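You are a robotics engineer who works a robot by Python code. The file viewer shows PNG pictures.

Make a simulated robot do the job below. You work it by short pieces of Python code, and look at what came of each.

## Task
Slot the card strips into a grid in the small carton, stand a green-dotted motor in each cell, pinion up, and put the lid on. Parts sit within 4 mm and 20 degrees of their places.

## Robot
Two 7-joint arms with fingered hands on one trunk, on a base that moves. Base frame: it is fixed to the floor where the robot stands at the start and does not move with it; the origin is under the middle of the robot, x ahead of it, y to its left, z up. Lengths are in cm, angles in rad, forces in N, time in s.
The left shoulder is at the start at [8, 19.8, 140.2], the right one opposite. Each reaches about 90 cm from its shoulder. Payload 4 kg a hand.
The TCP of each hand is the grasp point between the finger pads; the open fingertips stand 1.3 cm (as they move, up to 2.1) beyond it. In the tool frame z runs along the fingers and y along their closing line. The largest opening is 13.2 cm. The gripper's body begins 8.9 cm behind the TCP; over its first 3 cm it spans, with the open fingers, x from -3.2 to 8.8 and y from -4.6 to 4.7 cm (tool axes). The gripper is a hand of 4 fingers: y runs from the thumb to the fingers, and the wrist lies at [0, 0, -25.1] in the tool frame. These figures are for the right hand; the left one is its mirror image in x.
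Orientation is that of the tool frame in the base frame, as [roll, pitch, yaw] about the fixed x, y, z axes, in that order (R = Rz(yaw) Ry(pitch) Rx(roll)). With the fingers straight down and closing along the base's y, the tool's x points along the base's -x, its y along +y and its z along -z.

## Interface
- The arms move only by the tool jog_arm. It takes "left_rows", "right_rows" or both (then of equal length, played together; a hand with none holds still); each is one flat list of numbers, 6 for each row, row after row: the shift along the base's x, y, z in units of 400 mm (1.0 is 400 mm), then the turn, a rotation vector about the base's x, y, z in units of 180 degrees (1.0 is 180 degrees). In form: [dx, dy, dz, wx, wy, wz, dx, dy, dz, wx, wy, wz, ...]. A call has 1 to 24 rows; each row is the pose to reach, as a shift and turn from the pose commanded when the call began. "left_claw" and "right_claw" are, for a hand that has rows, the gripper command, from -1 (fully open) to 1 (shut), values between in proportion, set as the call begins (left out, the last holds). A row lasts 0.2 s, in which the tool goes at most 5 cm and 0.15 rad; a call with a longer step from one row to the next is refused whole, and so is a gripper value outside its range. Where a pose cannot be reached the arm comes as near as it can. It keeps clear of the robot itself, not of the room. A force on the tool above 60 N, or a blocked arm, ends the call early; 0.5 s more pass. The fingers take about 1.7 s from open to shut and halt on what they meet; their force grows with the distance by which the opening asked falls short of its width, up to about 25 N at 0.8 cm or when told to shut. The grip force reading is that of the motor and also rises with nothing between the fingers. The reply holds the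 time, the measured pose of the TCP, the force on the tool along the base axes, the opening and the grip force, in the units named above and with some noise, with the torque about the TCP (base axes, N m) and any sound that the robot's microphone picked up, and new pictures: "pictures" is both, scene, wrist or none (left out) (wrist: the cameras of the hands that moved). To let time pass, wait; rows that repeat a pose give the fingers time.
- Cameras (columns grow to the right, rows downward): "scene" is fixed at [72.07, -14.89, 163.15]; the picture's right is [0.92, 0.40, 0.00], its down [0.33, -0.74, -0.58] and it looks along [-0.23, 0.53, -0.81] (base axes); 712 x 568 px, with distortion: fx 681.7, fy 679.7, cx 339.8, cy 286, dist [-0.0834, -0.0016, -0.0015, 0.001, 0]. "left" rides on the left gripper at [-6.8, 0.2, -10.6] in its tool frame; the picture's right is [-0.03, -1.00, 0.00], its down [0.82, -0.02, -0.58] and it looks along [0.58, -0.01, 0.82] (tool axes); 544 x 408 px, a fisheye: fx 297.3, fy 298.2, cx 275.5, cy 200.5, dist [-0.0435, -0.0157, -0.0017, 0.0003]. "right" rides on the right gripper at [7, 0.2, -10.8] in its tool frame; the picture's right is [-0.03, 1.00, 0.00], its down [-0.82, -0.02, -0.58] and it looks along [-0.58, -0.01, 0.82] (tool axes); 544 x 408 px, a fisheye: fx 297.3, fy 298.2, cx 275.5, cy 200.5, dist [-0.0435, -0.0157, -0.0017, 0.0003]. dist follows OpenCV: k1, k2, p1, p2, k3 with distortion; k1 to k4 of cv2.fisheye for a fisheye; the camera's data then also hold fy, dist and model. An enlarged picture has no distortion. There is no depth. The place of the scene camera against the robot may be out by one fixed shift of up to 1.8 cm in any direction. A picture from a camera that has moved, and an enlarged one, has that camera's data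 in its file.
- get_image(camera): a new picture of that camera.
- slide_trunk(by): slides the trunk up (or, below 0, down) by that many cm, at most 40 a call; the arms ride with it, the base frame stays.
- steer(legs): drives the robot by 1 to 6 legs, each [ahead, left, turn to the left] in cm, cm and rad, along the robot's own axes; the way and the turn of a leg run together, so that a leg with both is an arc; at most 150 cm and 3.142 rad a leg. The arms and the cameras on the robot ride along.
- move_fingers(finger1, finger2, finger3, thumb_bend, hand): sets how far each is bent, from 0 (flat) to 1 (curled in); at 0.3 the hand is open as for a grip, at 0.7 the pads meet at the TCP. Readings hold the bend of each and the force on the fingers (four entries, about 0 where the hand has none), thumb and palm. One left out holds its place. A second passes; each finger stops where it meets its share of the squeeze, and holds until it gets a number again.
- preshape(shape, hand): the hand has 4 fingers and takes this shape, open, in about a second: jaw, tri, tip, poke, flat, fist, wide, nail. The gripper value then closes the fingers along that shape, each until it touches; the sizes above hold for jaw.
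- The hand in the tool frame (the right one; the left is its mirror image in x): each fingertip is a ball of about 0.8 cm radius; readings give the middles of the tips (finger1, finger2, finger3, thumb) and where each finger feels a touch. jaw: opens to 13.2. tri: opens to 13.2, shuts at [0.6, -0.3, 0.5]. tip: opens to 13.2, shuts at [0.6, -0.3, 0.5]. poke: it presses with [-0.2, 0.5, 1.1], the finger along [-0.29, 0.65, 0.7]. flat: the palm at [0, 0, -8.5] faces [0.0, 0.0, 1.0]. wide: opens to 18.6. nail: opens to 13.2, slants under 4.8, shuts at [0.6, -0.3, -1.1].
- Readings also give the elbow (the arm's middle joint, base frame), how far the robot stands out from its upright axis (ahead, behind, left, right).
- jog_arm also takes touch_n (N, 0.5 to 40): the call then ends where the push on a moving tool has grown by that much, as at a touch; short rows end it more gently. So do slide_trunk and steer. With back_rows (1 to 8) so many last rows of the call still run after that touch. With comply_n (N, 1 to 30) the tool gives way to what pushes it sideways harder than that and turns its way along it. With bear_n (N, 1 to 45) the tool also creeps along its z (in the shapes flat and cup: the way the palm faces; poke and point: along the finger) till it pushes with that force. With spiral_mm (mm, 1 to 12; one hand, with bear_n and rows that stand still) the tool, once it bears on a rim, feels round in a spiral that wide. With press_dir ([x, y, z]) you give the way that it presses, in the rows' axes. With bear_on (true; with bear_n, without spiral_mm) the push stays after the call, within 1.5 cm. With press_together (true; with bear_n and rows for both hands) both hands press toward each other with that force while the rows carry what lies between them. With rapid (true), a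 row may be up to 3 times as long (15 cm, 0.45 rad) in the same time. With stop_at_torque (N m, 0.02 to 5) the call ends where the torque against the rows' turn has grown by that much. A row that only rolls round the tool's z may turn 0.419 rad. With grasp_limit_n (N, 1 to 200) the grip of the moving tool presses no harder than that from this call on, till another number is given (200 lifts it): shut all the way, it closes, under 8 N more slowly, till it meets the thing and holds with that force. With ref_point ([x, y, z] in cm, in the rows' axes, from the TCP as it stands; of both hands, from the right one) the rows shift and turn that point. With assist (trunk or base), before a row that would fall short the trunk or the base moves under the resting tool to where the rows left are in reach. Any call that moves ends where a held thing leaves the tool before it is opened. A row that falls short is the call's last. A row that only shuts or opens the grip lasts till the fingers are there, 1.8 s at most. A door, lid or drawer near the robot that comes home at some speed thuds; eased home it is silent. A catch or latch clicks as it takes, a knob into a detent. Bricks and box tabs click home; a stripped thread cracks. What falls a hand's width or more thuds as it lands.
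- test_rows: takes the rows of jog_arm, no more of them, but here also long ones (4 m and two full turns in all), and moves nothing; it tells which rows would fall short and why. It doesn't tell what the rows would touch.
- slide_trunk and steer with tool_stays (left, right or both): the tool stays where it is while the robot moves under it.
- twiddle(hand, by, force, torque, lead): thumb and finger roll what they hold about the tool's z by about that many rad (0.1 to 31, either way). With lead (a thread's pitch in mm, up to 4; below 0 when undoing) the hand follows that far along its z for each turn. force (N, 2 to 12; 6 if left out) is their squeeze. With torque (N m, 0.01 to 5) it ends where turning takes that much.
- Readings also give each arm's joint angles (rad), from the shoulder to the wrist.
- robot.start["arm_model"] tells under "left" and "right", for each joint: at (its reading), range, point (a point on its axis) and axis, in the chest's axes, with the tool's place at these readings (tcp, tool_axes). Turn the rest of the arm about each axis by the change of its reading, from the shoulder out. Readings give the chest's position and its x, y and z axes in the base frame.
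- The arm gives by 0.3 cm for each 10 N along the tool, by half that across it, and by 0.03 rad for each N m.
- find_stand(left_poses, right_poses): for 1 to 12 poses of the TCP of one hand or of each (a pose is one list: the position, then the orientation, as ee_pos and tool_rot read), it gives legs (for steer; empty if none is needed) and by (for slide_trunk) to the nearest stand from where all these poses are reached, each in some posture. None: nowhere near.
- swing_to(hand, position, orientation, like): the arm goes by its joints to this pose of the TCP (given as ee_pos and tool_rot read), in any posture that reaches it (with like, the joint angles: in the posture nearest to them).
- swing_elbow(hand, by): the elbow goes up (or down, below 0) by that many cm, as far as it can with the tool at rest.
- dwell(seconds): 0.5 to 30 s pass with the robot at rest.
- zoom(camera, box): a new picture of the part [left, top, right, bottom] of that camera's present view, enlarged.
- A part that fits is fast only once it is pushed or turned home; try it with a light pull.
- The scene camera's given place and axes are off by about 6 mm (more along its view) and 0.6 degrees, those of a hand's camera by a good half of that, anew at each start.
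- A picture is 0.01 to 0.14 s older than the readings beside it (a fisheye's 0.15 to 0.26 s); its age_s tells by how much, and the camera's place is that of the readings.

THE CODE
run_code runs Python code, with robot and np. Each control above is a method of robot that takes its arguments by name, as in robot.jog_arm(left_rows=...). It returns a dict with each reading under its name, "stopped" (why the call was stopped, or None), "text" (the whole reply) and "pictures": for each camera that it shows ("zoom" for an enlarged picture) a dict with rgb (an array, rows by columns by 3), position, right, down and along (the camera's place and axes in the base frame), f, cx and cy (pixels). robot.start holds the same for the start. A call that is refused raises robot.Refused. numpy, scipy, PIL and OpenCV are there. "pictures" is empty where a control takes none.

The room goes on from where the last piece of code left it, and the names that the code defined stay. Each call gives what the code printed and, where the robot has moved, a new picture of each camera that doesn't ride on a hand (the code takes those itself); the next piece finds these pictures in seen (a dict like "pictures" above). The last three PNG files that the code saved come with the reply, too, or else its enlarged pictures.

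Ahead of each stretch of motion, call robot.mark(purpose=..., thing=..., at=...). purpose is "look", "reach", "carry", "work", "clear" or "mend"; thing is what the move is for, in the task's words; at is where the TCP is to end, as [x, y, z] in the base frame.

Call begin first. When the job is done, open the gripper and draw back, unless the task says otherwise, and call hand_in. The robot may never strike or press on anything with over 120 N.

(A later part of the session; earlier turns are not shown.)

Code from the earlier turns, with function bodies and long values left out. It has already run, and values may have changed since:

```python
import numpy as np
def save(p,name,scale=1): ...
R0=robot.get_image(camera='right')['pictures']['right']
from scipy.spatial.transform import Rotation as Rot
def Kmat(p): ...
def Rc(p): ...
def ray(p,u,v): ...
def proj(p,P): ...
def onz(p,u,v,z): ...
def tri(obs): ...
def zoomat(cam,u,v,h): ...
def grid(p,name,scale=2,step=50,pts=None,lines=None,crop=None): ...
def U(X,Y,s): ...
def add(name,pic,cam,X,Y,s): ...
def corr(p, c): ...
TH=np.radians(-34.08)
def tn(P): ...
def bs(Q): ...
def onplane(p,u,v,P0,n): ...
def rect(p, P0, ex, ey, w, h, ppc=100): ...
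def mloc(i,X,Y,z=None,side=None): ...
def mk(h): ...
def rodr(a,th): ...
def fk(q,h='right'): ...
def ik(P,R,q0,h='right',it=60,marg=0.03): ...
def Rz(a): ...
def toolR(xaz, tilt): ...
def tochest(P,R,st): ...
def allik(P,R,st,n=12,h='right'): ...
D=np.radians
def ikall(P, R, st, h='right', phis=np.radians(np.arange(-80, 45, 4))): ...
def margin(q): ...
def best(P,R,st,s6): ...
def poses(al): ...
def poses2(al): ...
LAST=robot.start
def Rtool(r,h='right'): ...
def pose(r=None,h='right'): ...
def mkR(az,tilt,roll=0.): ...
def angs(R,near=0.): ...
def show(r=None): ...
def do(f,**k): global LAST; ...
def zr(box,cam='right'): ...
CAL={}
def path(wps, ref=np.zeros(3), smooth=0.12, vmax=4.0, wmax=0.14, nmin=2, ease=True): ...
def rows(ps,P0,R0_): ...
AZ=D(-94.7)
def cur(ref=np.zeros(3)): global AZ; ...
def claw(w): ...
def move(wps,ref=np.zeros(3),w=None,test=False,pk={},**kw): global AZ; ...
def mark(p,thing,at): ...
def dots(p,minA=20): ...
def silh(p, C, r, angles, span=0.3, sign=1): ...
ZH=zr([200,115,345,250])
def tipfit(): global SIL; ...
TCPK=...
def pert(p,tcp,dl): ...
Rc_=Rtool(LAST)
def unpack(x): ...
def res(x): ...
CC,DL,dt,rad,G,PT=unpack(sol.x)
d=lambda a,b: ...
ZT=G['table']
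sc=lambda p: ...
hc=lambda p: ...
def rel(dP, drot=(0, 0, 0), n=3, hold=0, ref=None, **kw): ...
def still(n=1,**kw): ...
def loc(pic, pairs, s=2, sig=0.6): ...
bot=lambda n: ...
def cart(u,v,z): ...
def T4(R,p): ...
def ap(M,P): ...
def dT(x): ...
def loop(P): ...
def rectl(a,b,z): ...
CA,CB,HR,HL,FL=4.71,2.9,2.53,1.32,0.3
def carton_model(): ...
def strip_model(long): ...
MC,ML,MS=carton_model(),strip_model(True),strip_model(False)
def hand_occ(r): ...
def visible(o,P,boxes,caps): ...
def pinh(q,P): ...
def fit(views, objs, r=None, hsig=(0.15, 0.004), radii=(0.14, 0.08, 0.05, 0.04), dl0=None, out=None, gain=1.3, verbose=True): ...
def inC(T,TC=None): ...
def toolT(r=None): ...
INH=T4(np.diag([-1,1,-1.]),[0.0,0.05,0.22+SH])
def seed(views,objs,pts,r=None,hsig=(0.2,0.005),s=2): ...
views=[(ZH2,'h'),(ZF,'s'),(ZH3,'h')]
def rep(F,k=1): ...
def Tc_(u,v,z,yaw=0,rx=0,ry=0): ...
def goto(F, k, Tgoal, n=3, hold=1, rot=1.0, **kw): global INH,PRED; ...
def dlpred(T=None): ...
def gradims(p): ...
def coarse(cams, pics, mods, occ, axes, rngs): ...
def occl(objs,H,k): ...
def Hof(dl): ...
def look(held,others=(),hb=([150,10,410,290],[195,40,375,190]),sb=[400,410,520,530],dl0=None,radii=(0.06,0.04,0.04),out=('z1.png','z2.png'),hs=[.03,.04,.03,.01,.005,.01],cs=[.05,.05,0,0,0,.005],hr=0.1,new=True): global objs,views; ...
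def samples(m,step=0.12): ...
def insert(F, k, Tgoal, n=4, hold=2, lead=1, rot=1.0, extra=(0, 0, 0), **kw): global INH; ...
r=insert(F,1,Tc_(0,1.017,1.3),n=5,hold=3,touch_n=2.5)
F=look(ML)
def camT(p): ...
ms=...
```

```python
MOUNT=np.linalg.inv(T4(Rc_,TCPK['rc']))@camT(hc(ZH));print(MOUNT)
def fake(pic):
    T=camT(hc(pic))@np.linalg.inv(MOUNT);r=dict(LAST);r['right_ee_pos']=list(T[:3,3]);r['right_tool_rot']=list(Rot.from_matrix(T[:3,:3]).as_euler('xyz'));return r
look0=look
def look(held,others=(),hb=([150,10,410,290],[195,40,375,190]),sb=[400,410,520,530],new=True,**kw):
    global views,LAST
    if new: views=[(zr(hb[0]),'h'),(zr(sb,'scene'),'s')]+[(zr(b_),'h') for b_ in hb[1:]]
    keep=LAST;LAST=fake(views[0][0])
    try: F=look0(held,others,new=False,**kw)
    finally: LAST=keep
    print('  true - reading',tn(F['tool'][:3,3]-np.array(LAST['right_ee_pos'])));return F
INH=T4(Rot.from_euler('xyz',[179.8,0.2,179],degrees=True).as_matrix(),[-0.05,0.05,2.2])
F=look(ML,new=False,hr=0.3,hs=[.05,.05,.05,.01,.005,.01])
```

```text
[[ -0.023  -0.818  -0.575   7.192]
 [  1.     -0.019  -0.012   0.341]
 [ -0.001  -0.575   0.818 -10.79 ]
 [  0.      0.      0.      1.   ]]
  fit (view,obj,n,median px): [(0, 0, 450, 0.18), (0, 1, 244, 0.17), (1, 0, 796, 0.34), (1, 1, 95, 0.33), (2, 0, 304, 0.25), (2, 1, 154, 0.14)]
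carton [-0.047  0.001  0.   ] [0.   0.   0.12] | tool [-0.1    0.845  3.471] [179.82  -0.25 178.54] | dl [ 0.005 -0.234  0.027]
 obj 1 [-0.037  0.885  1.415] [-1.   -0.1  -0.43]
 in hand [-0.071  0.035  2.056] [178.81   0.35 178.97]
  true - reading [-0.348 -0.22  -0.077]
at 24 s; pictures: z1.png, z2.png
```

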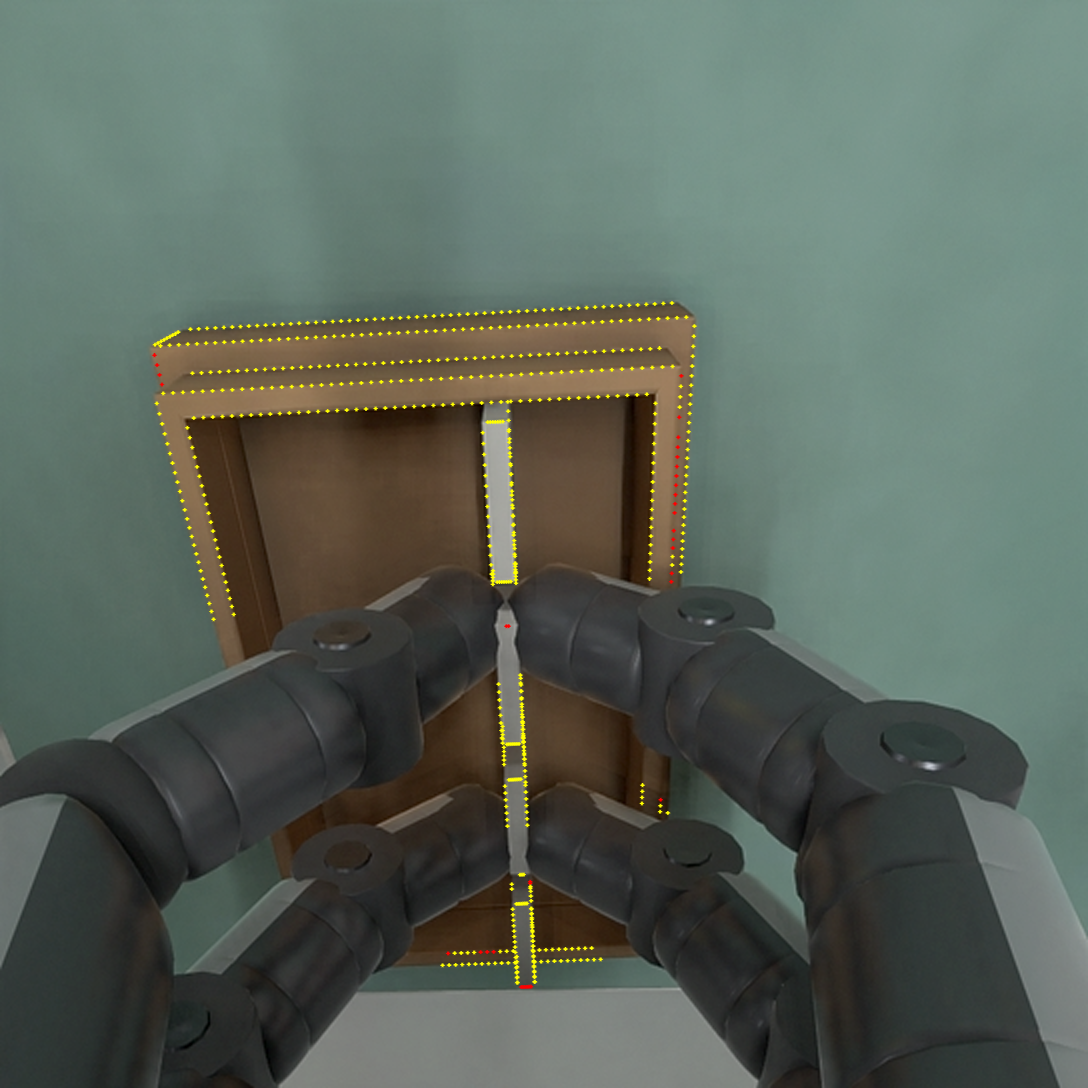

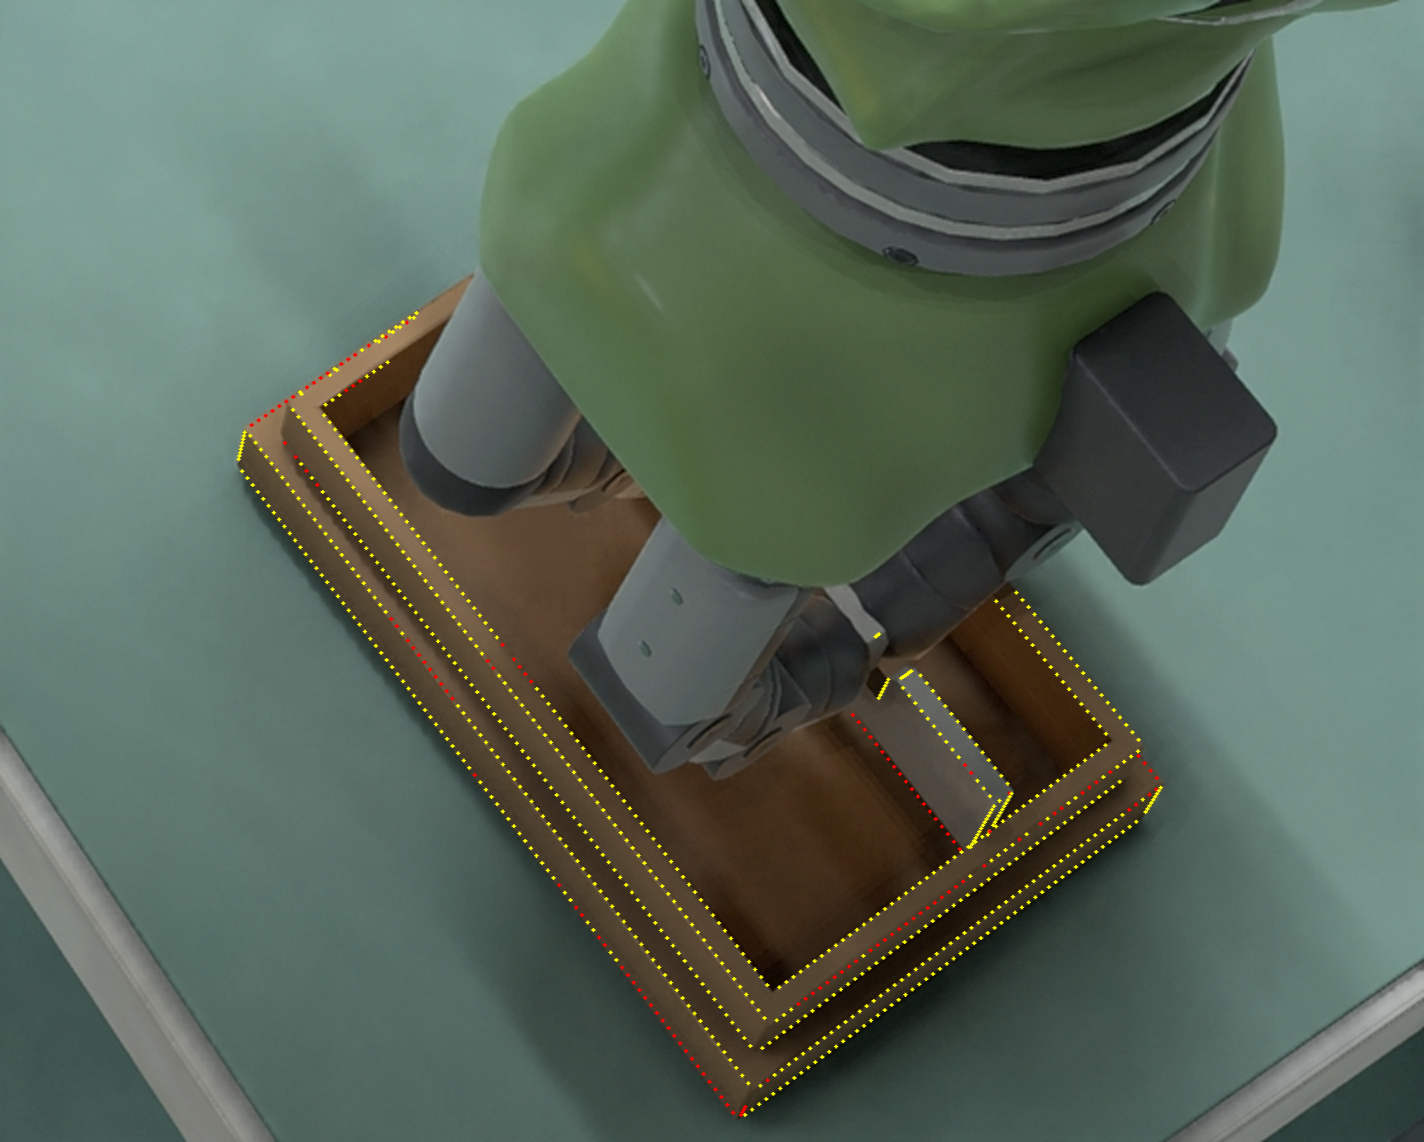

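```python
TCAR=F['T'][0]
r=goto(F,1,Tc_(0,1.01,1.36,rx=-0.6),n=1,hold=3)
F=look(ML,out=None)
```

```text
t=24.6 stop None | P [51.46 56.94 83.52] ang [-178.7    0.4   -1.3] F [-0.1 -0.1  0.1] w 0.01 ff [5.4, 5.0, 5.2, 0.0, 5.3, 0.1] q [0.89 0.04 0.76 1.02 2.33 2.29 1.32]
  fit (view,obj,n,median px): [(0, 0, 459, 0.18), (0, 1, 243, 0.14), (1, 0, 803, 0.35), (1, 1, 86, 0.39), (2, 0, 301, 0.24), (2, 1, 155, 0.15)]
carton [-0.001 -0.     0.   ] [0. 0. 0.] | tool [-0.038  0.984  3.338] [179.22  -0.4  179.05] | dl [-0.089 -0.123  0.002]
 obj 1 [0.013 1.045 1.283] [-0.42  0.16  0.09]
 in hand [-0.064  0.034  2.056] [178.79   0.23 178.96]
  true - reading [-0.223 -0.396 -0.24 ]
at 25 s; pictures: scene, 102_zoom.png, 103_zoom.png, 104_zoom.png
```

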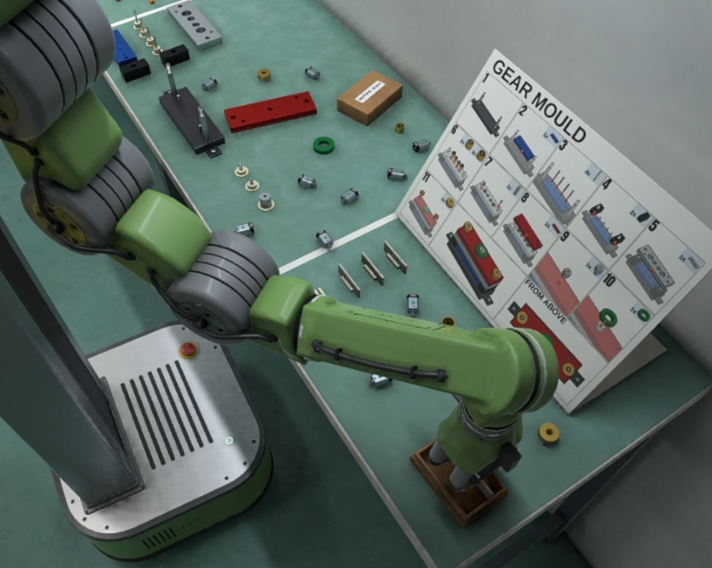

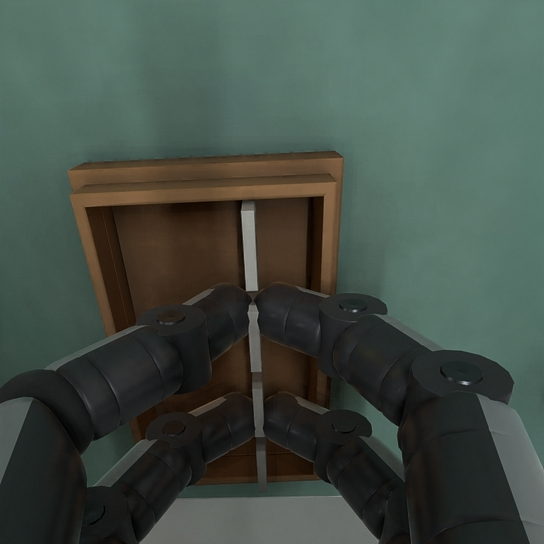

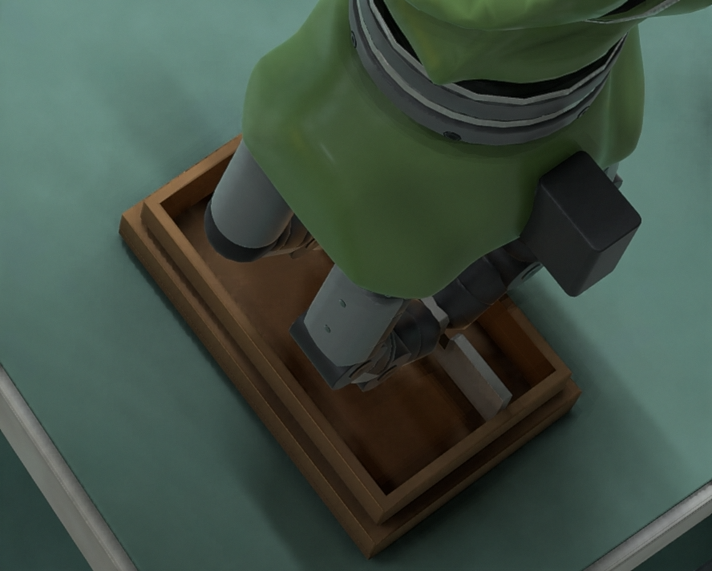

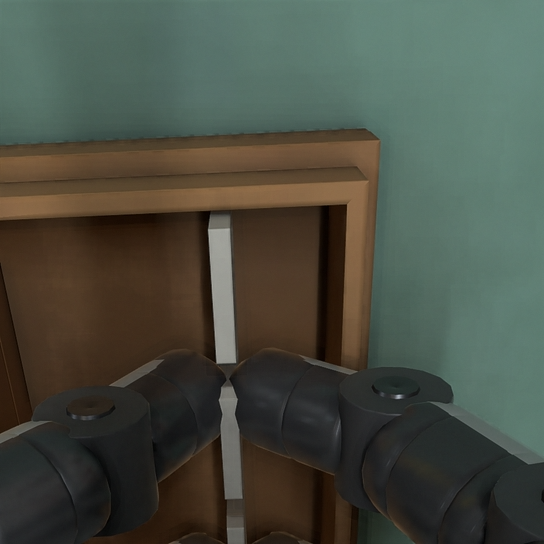

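```python
mark('clear','long card strip',cart(0,1.0,ZT+3.35))
r=still(1,right_claw=1.0,grasp_limit_n=1.5,pictures='none');print(r['right_fingertips'])
r=still(3,right_claw=claw(0.58),pictures='none');print(r['right_fingertips'])
GRID=[dict(m=ML,T=TCAR@Tc_(0,1.03,FL),sig=[.05,.1,.03,.05,.003,.02])]
F=look(None,GRID,radii=(0.12,0.06,0.04,0.04))
```

```text
t=25.3 stop None | P [51.46 56.94 83.52] ang [-178.7    0.4   -1.3] F [ 0.8 -0.7  0.5] w 0.01 ff [2.7, 2.3, 2.1, 0.0, 2.5, 0.1] q [0.89 0.04 0.76 1.02 2.33 2.29 1.32]
[[1.85, 0.84, 0.57], [-1.81, 0.89, 0.51], [-1.81, -0.7, 0.59], [1.79, -0.7, 0.49]]
t=26.6 stop None | P [51.46 56.94 83.52] ang [-178.7    0.4   -1.3] F [0.3 0.1 0.8] w 0.36 ff [0.1, 0.1, 0.0, 0.0, 0.0, 0.1] q [0.89 0.04 0.76 1.02 2.33 2.29 1.32]
[[1.8, 1.07, 0.55], [-1.89, 1.05, 0.62], [-1.79, -1.08, 0.6], [1.79, -0.98, 0.61]]
  fit (view,obj,n,median px): [(0, 0, 481, 0.18), (0, 1, 292, 0.14), (1, 0, 802, 0.35), (1, 1, 100, 0.36), (2, 0, 307, 0.25), (2, 1, 200, 0.26)]
carton [-0.011  0.052  0.   ] [ 0.    0.   -0.23] | tool [-0.039  0.928  3.344] [179.3   -0.4  179.26] | dl [-0.091 -0.113  0.009]
 obj 1 [-0.023  1.072  0.363] [ 0.28 -0.01 -0.59]
  true - reading [-0.23  -0.4   -0.234]
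at 27 s; pictures: scene, z1.png, z2.png
```

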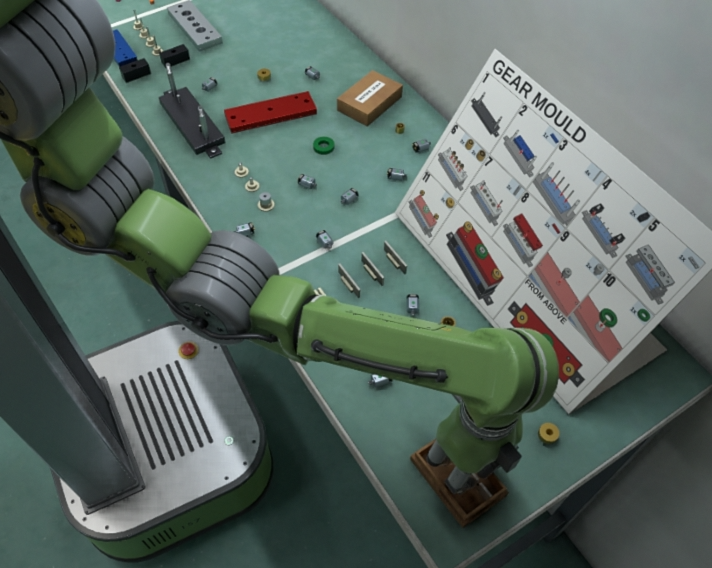

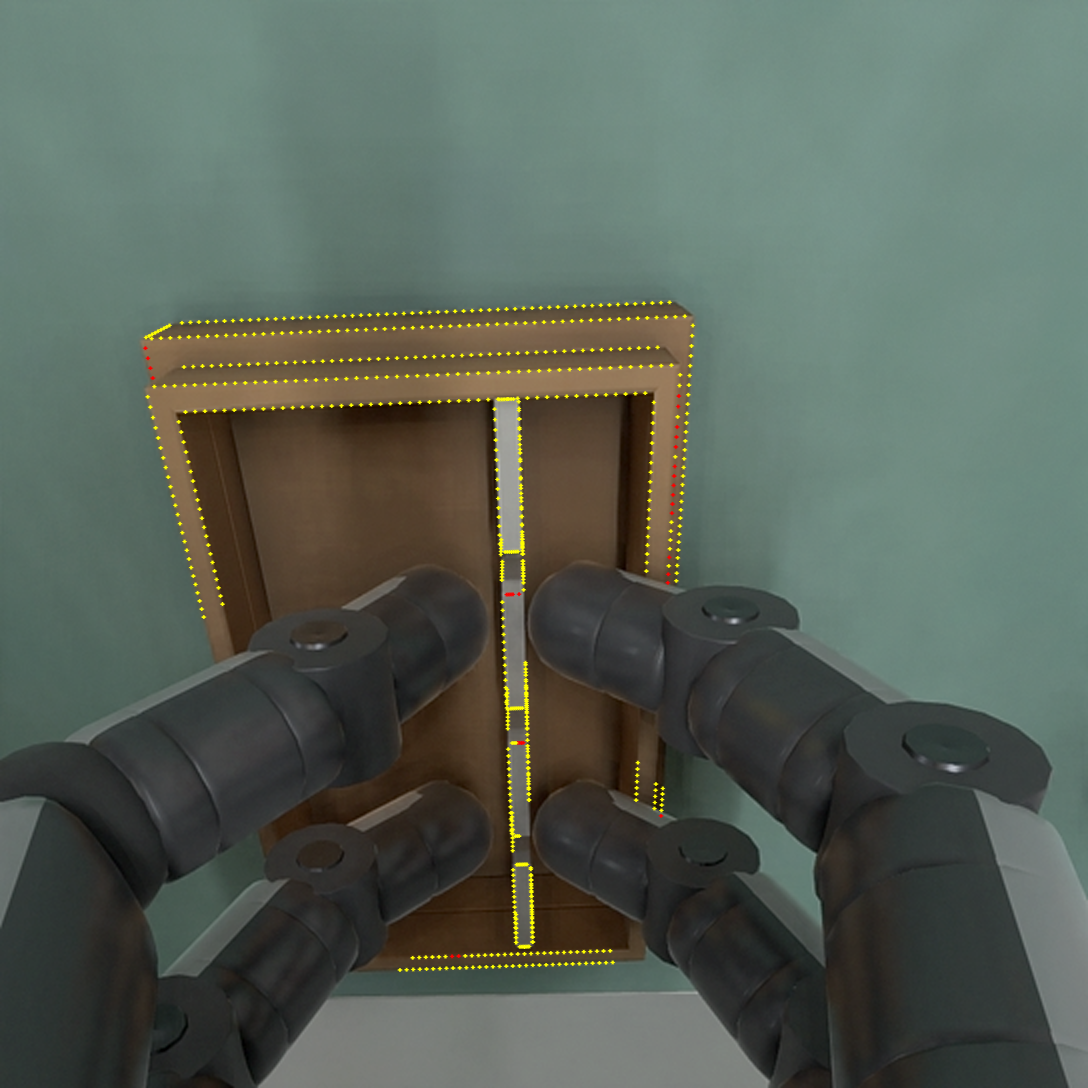

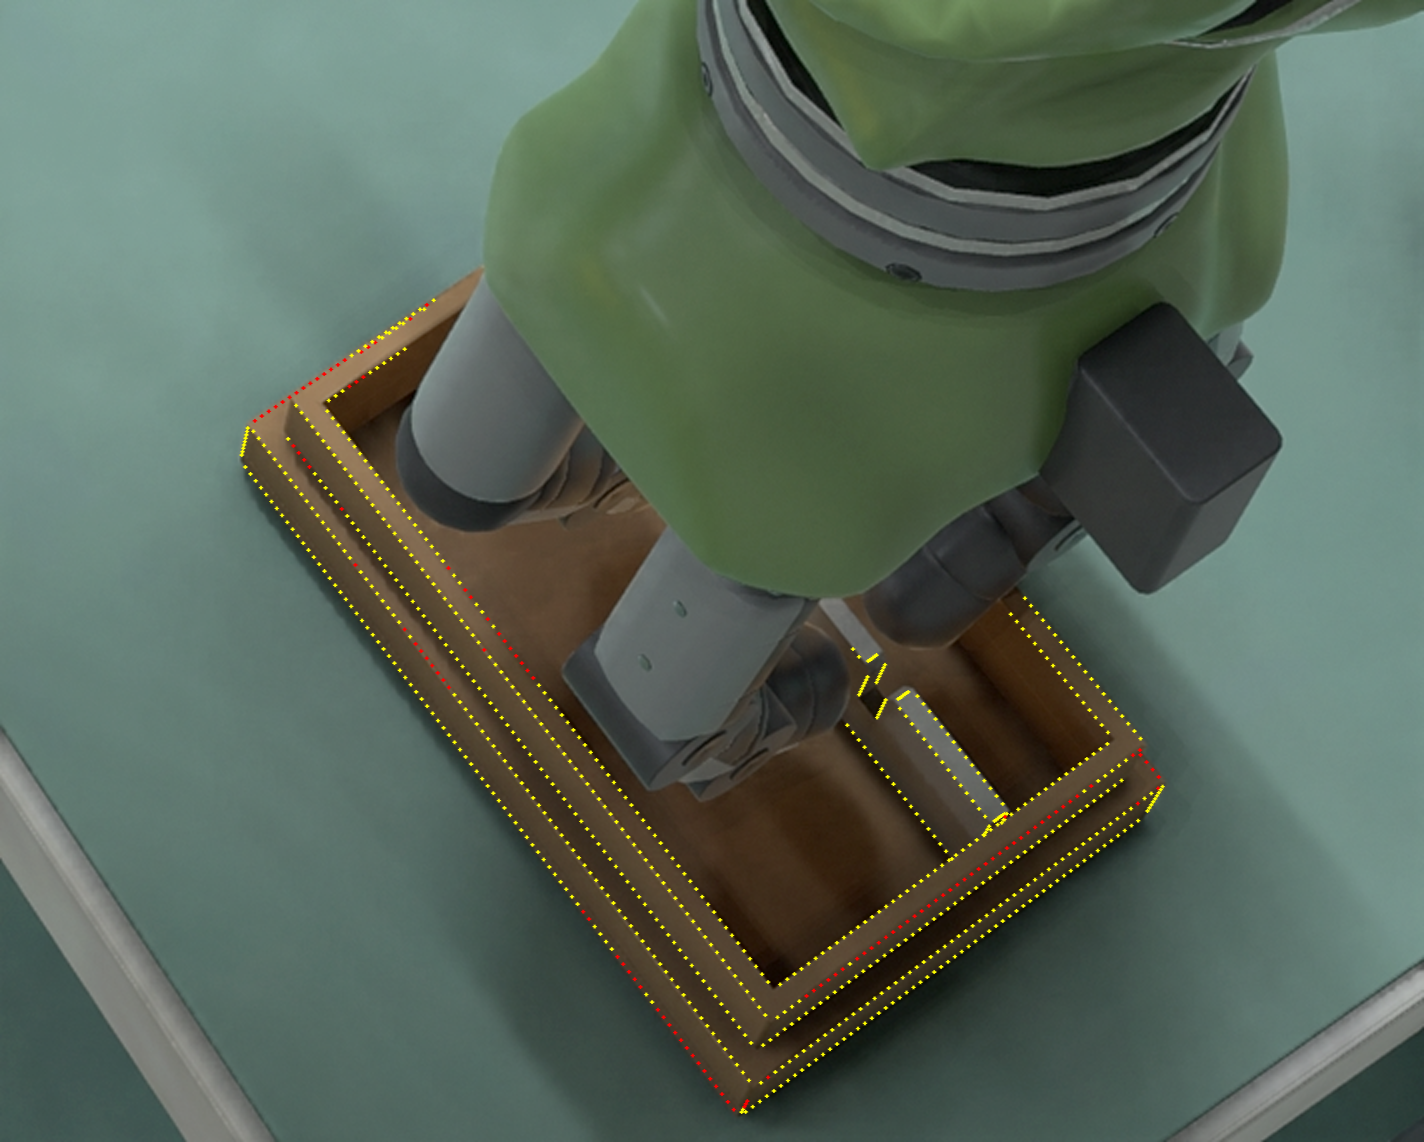

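```python
TCAR=F['T'][0];GRID=[dict(m=ML,T=F['T'][1])];GREL=[(ML,np.linalg.inv(TCAR)@F['T'][1])]
def stripT(n):
    a_,b_=PT[n+'f'],PT[n+'n'];c=(a_+b_)/2;return T4(Rz(np.arctan2(*(b_-a_)[1::-1])),[c[0],c[1],ZT])
STR={n:dict(m=ML if n[0]=='L' else MS,T=stripT(n)) for n in('L1','S1','S2','S3')}
def locate(fixed,hb=[150,10,410,290],out='z1.png',sb=None):
    # hand pose from things that stand still
    global LAST,views
    pic=zr(hb);views=[(pic,'h')];keep=LAST;LAST=fake(pic)
    try:
        objs=[dict(o,sig=np.zeros(6)) for o in fixed];dl=np.zeros(6);Tc=np.array(LAST['right_ee_pos'])
        g=np.arange(-.45,.46,.05);dl[:3]-=coarse([hc(pic)],[pic],[(o['m'],o['T']) for o in objs],[occl(objs,np.eye(4),'h')],np.eye(3),[g,g,np.arange(-.4,.41,.1)])
        F=fit(views,objs,dl0=dl,radii=(0.08,0.05,0.04),out=[out])
    finally: LAST=keep
    print('  tool',*inC(F['tool'],F['T'][0]),'dl',tn(F['dl'][:3]),'sd',F['sd'][:3],'true - reading',tn(F['tool'][:3,3]-np.array(LAST['right_ee_pos'])));return F
def tool_to(F,Tg,n=3,hold=2,**kw):
    To=F['tool'];w=Rot.from_matrix(Tg[:3,:3]@To[:3,:3].T).as_rotvec();kw.setdefault('pictures','none')
    return rel(tn(Tg[:3,3]-To[:3,3]),np.degrees(tn(w)),n=n,hold=hold,**kw)
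move0=move
def move(wps,ref=np.zeros(3),w=None,test=False,pk={},hold=0,**kw):
    global AZ
    c=cur(ref);ps=path([c]+[list(x)+[0]*(6-len(x)) for x in wps],ref,**pk);P0,R0_=pose();ps=ps+[ps[-1]]*hold;kw.setdefault('pictures','none')
    if test:
        print(len(ps),robot.test_rows(right_rows=rows(ps[:24] if len(ps)<=24 else [ps[int(i)] for i in np.linspace(0,len(ps)-1,24)],P0,R0_))['text']);return ps
    if w is not None: kw['right_claw']=claw(w)
    nch=int(np.ceil(len(ps)/24));i0=0
    for j in range(nch):
        i1=int(round(len(ps)*(j+1)/nch));r=do(robot.jog_arm,right_rows=rows(ps[i0:i1],P0,R0_),**kw)
        P0,R0_=ps[i1-1];i0=i1
        if r['stopped']: print(r['text']);break
    AZ=angs(pose()[1],wps[-1][3])[0]
    return r
c=cur();mark('reach','long card strip',[18.6,51.2,82.3])
r=move([[c[0],c[1],86,c[3],0],[c[0]-4,c[1]-0.5,87,c[3],0],[22,51.4,87,D(-180),0],[18.7,51.3,84.4,D(-180),0]],pk=dict(smooth=0.03,vmax=4),hold=2)
F=locate([STR['L1'],STR['S1'],STR['S2']])
z=zr([400,410,520,530],'scene');grid(z,'z2.png',1.5)
```

```text
t=29.5 stop stopped in row 10 (right hand): the arm was blocked (arm near the robot's body); the commanded pose is now the measured one | P [27.23 52.16 86.91] ang [-179.5   -0.4    0.1] F [0.2 0.  0. ] w 0.45 ff [0.1, 0.1, 0.0, 0.0, 0.1, 0.0] q [ 0.46 -0.72  0.97  1.79  1.93  2.76  1.38]
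clock: 29.5
left_ee_pos: [-18.1, 66.58, 91.91]
left_tool_rot: [-3.139, -0.004, -2.246]
left_force: [0.2, 1.0, -0.3]
left_ft_torque: [0.01, -0.03, 0.05]
left_grip_width: 13.16
left_gripper_force: 0.1
left_shape: jaw
left_bend: [0.3, 0.3, 0.3, 0.3]
left_finger forces: [0.0, 0.0, 0.1, 0.0, 0.0, 0.0]
left_fingertips: [[-1.76, 7.44, 0.41], [1.85, 7.43, 0.51], [1.85, -7.41, 0.43], [-1.76, -7.44, 0.47]]
left_joint angles: [1.25, -0.799, 1.4, 1.461, 1.84, 2.868, 2.161]
left_elbow: [-2.7, 42.36, 106.14]
right_ee_pos: [51.78, 27.95, 86.91]
right_tool_rot: [-3.14, 0.007, 2.556]
right_force: [0.2, -0.1, 0.0]
right_ft_torque: [0.0, 0.02, -0.02]
right_grip_width: 0.45
right_gripper_force: 0.1
right_shape: jaw
right_bend: [0.68, 0.68, 0.68, 0.69]
right_finger forces: [0.1, 0.1, 0.0, 0.0, 0.1, 0.0]
right_fingertips: [[1.8, 1.07, 0.55], [-1.89, 1.05, 0.62], [-1.79, -1.08, 0.6], [1.76, -1.09, 0.61]]
right_joint angles: [0.464, -0.723, 0.967, 1.792, 1.93, 2.761, 1.382]
right_elbow: [25.36, 15.63, 101.52]
right joints allow a turn about the tool's z of: [1.571, 0.0]
trunk travel left (down, up): [-70.5, 13.5]
robot x, y, heading: [7.93, 23.64, 0.897]
stands out: [36.3, 27.5, 55.6, 35.9]
chest position: [8.15, 23.66, 129.56]
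chest axes: [[0.6249, 0.7807, -0.0011], [-0.7807, 0.6249, 0.0002], [0.0009, 0.0007, 1.0]]
stops so far: 1
stopped in row 10 (right hand): the arm was blocked (arm near the robot's body); the commanded pose is now the measured one
  fit (view,obj,n,median px): [(0, 0, 128, 0.17), (0, 1, 75, 0.11)]
  tool [8.35  0.84  6.914] [-179.92    0.47 -179.51] dl [-0.095 -0.22   0.213] sd [0.016 0.015 0.027] true - reading [-0.278 -0.193 -0.054]
at 30 s; pictures: scene, z1.png, z2.png
```

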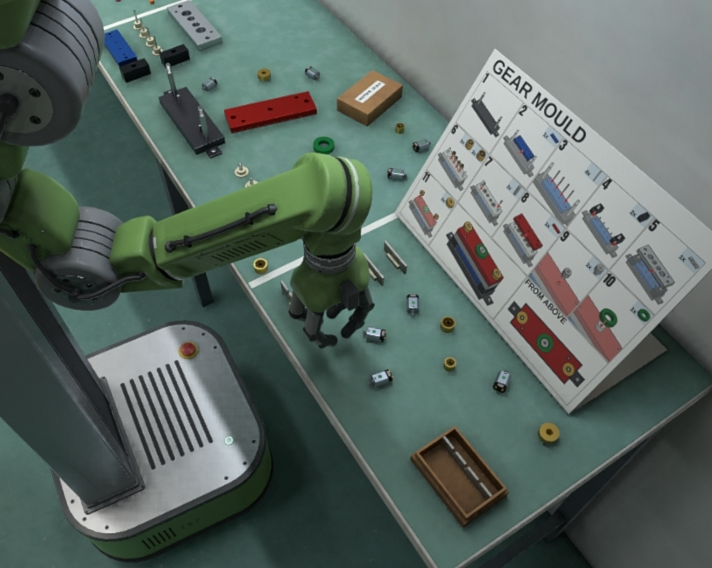

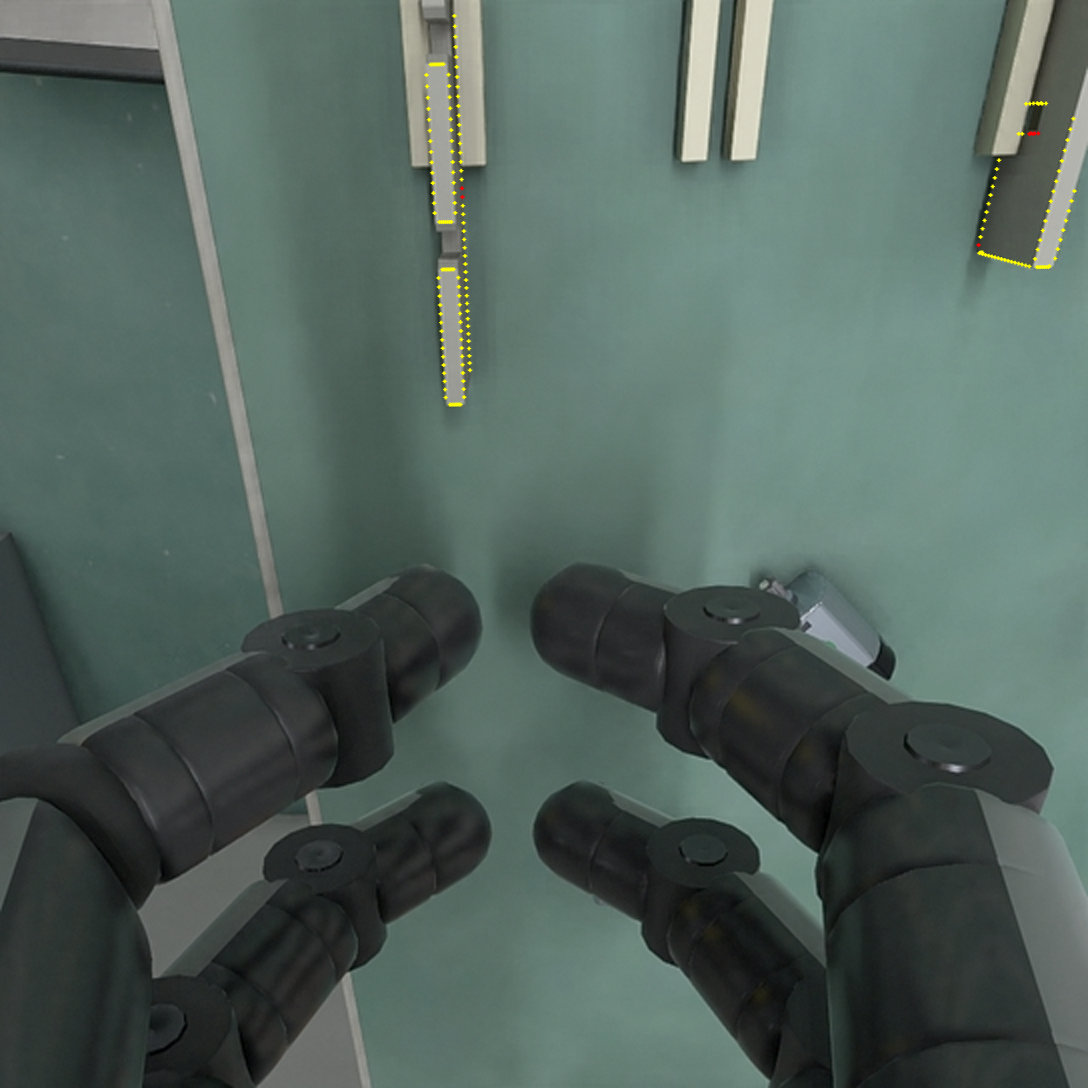

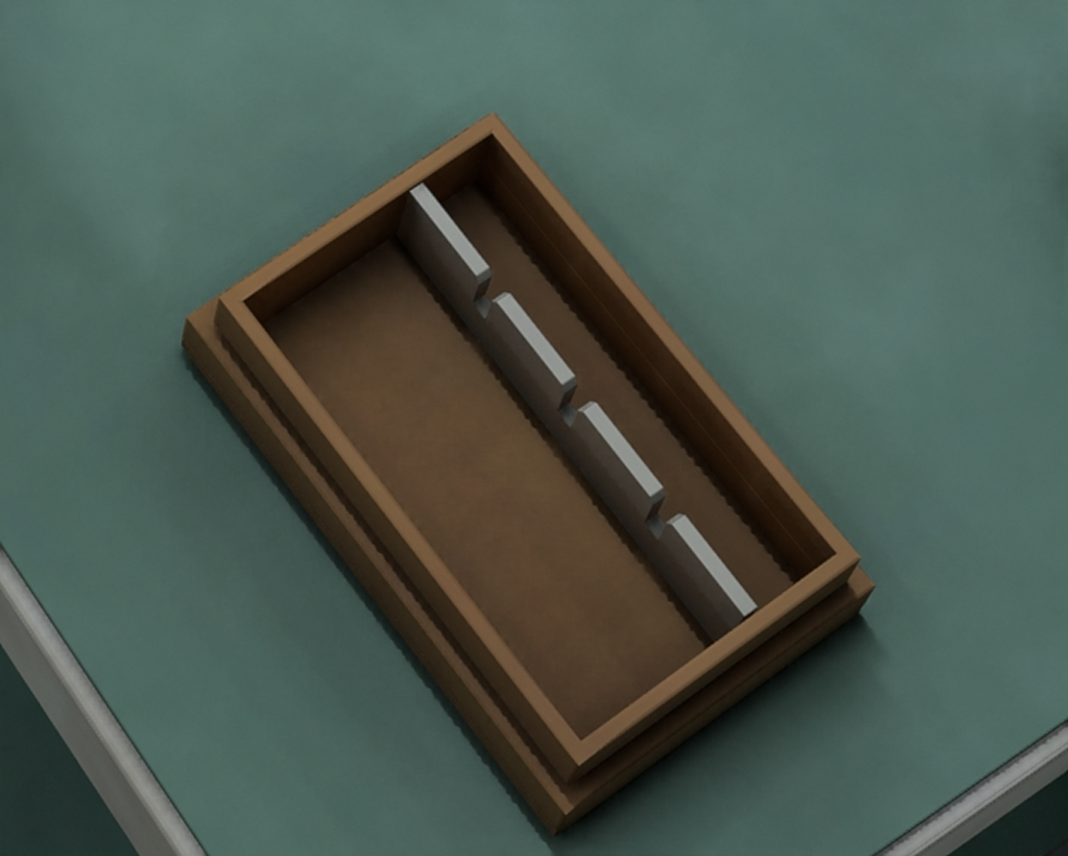

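```python
move([[22,51.4,86.5,D(-180),0],[18.7,51.3,84.4,D(-180),0]],test=True)
move([[22,51.4,86.5,D(-180),0],[18.7,51.3,84.4,D(-180),0],[18.7,51.3,82.3,D(-180),0]],test=True)
def stand(r=None):
    r=r or LAST;c=tn(r['chest position']);return (c[0],c[1],r['robot x, y, heading'][2]-TH,c[2])
print(stand())
for zc in(129.5,135,140):
    st=stand()[:3]+(zc,)
    for P in([27.2,52.2,86.9],[18.7,51.3,82.3]):
        print(zc,P);print(np.array([q for q in ikall(P,mkR(D(180),0),st) if q[5]>0]).round(2))
grid(zr([0,0,300,400],'scene'),'z1.png',1.5)
```

```text
5 every row is in reach
right fingertips at the last pose, as now bent (base frame): [[43.4, 33.9, 83.7], [46.3, 31.9, 83.7], [45.1, 30.1, 83.7], [42.1, 32.1, 83.7]]
5 every row is in reach
right fingertips at the last pose, as now bent (base frame): [[43.4, 33.9, 81.6], [46.3, 31.9, 81.6], [45.1, 30.1, 81.6], [42.1, 32.1, 81.6]]
(np.float64(-6.507592667118427), np.float64(24.163388373298694), np.float64(1.4918082090796676), np.float64(129.56))
129.5 [27.2, 52.2, 86.9]
[[ 0.47 -1.05  1.45  1.46  2.27  2.35  1.72]
 [ 0.47 -0.93  1.28  1.57  2.17  2.48  1.63]
 [ 0.47 -0.81  1.1   1.7   2.05  2.64  1.5 ]
 [ 0.47 -0.67  0.91  1.83  1.85  2.86  1.3 ]]
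129.5 [18.7, 51.3, 82.3]
[[ 0.14 -1.04  1.14  1.68  2.35  2.23  2.12]
 [ 0.14 -0.9   0.94  1.81  2.27  2.35  2.04]
 [ 0.14 -0.75  0.72  1.95  2.17  2.48  1.95]
 [ 0.14 -0.58  0.44  2.13  2.05  2.64  1.82]]
135 [27.2, 52.2, 86.9]
[[ 0.47 -1.11  1.51  1.24  2.47  2.01  1.93]
 [ 0.47 -1.    1.34  1.37  2.42  2.12  1.87]
 [ 0.47 -0.89  1.16  1.51  2.35  2.23  1.8 ]
 [ 0.47 -0.76  0.96  1.66  2.27  2.35  1.72]
 [ 0.47 -0.62  0.72  1.82  2.17  2.48  1.63]
 [ 0.47 -0.43  0.41  2.01  2.05  2.64  1.5 ]]
135 [18.7, 51.3, 82.3]
[[ 0.14 -1.09  1.22  1.44  2.53  1.91  2.3 ]
 [ 0.14 -0.97  1.02  1.58  2.47  2.01  2.25]
 [ 0.14 -0.83  0.8   1.74  2.42  2.12  2.19]
 [ 0.14 -0.66  0.51  1.93  2.35  2.23  2.12]
 [ 0.14 -0.39  0.03  2.21  2.27  2.35  2.04]
 [ 0.14 -0.15 -0.45  2.45  2.27  2.35  2.04]]
140 [27.2, 52.2, 86.9]
[[ 0.47 -1.14  1.63  0.94  2.62  1.72  2.07]
 [ 0.47 -1.06  1.46  1.1   2.57  1.81  2.03]
 [ 0.47 -0.96  1.29  1.25  2.53  1.91  1.98]
 [ 0.47 -0.85  1.09  1.4   2.47  2.01  1.93]
 [ 0.47 -0.73  0.87  1.57  2.42  2.12  1.87]
 [ 0.47 -0.57  0.6   1.76  2.35  2.23  1.8 ]
 [ 0.47 -0.35  0.19  2.01  2.27  2.35  1.72]]
140 [18.7, 51.3, 82.3]
[[ 0.14 -1.12  1.36  1.12  2.66  1.63  2.43]
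 [ 0.14 -1.03  1.18  1.28  2.62  1.72  2.39]
 [ 0.14 -0.91  0.96  1.45  2.57  1.81  2.35]
 [ 0.14 -0.77  0.72  1.63  2.53  1.91  2.3 ]
 [ 0.14 -0.59  0.38  1.85  2.47  2.01  2.25]]
at 30 s; pictures: scene, z1.png
```

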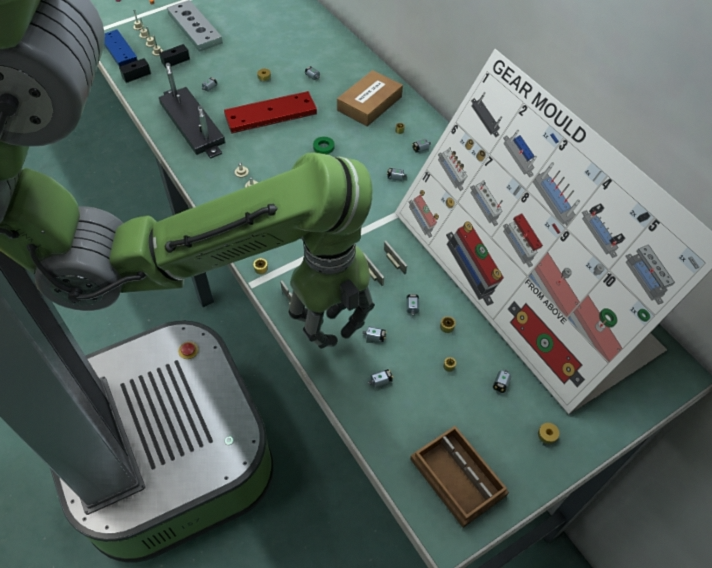

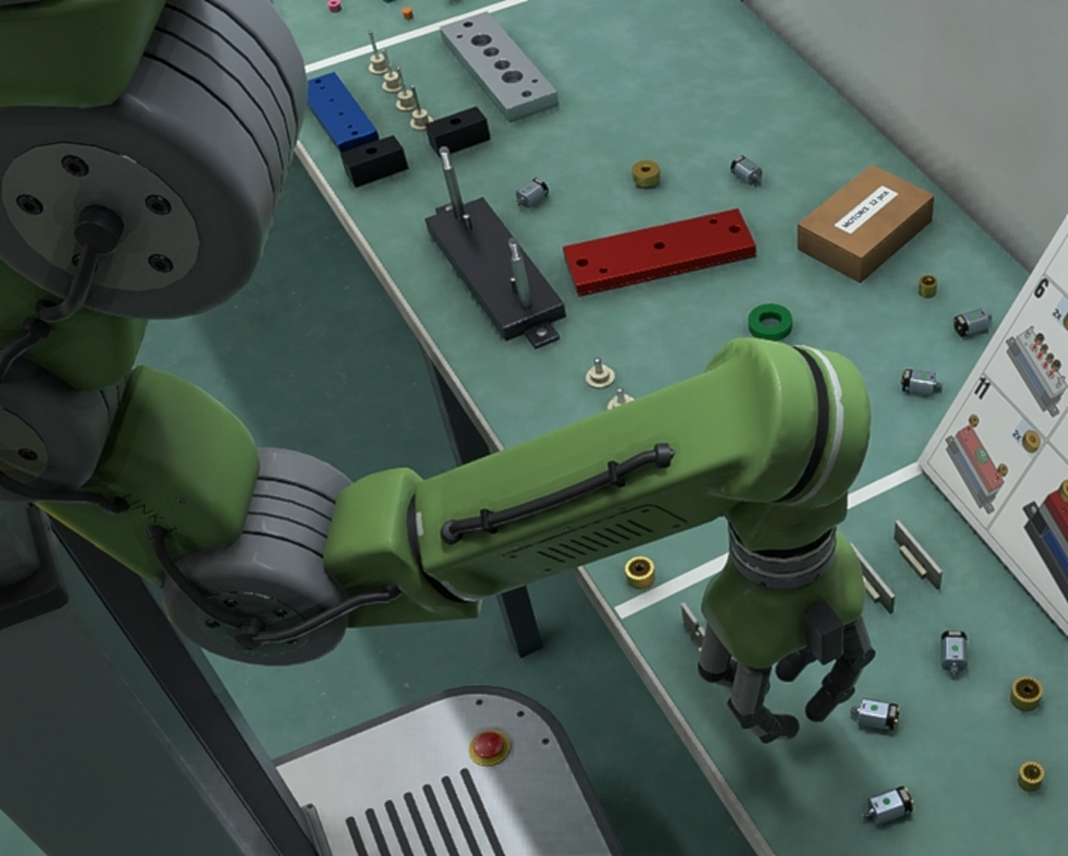

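```python
r=move([[23,52.0,86.3,D(-180),0],[18.8,51.35,84.4,D(-180),0]],pk=dict(vmax=2.5),w=1.4,hold=2)
F=locate([STR['L1'],STR['S1'],STR['S2']])
```

```text
t=31.8 stop None | P [18.7  51.5  84.26] ang [179.8  -0.1  -0.1] F [-0.9  0.5 -0.7] w 1.2 ff [0.1, 0.0, 0.1, 0.0, 0.0, 0.0] q [ 0.15 -0.68  0.65  2.05  2.    2.7   1.77]
  fit (view,obj,n,median px): [(0, 0, 345, 0.36), (0, 1, 106, 0.23)]
  tool [-0.033  0.118  4.3  ] [ 179.51    0.37 -179.98] dl [ 0.029 -0.089  0.085] sd [0.006 0.007 0.014] true - reading [-0.138 -0.23  -0.018]
at 32 s; pictures: scene, z1.png
```

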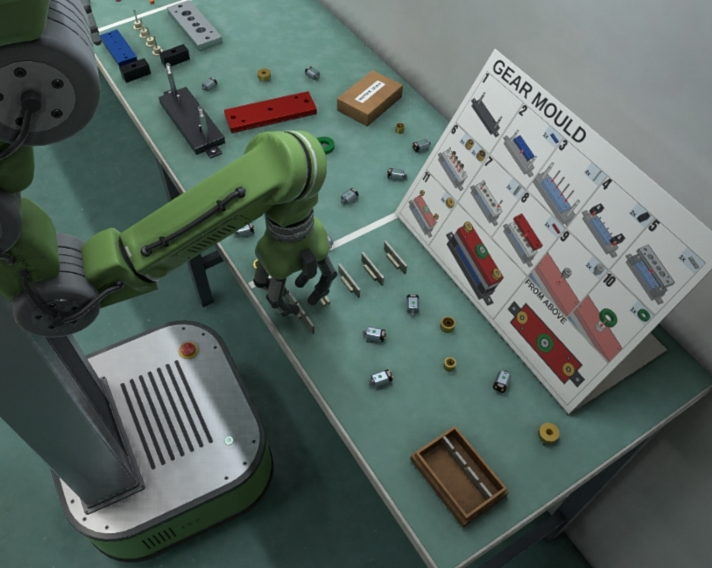

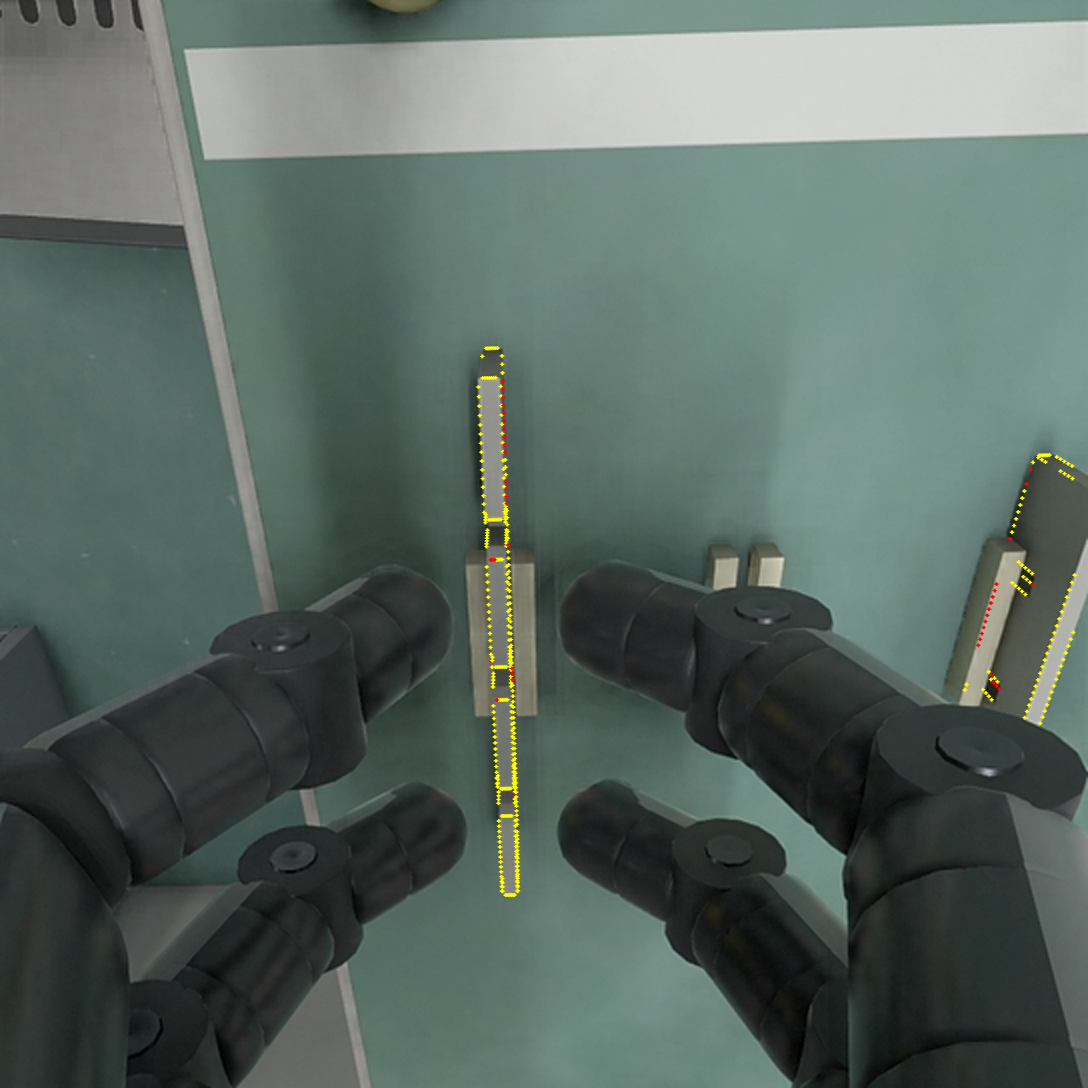

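```python
DOWN=T4(np.diag([-1,1,-1.]),[0,0,0])
r=tool_to(F,STR['L1']['T']@Tc_(0,0.0,2.36)@DOWN,n=3,hold=2)
F=locate([STR['L1'],STR['S1']],out=None);p_,a_=inC(F['tool'],F['T'][0])
if 2.2<p_[2]<2.46 and abs(p_[1])<0.15:
    r=still(1,right_claw=1.0,grasp_limit_n=5,pictures='none');print(r['right_fingertips'],r.get('right_touch'))
grid(zr([150,10,410,290]),'z1.png',2)
```

```text
t=32.9 stop None | P [18.94 51.18 82.41] ang [179.9   0.1   0.3] F [ 0.   0.  -0.3] w 1.2 ff [0.0, 0.0, 0.1, 0.0, 0.0, 0.0] q [ 0.16 -0.63  0.54  2.07  2.08  2.6   1.84]
  fit (view,obj,n,median px): [(0, 0, 352, 0.22), (0, 1, 11, 0.31)]
  tool [ 0.176 -0.105  2.334] [179.76  -0.02 180.  ] dl [ 0.011 -0.139  0.07 ] sd [0.005 0.004 0.015] true - reading [-0.17  -0.134 -0.134]
t=33.8 stop None | P [18.93 51.19 82.4 ] ang [-180.     0.2    0.3] F [-0.7  1.   0.8] w 0.02 ff [3.9, 4.1, 4.3, 0.0, 3.5, 0.1] q [ 0.16 -0.64  0.54  2.07  2.08  2.6   1.84]
[[1.81, 0.89, 0.43], [-1.89, 0.78, 0.45], [-1.76, -0.64, 0.52], [1.78, -0.69, 0.48]] [[1.8, 0.12, 0.57], [-1.86, 0.21, 0.5], [-1.78, -0.11, 0.43], [1.85, -0.1, 0.57]]
at 34 s; pictures: scene, z1.png
```

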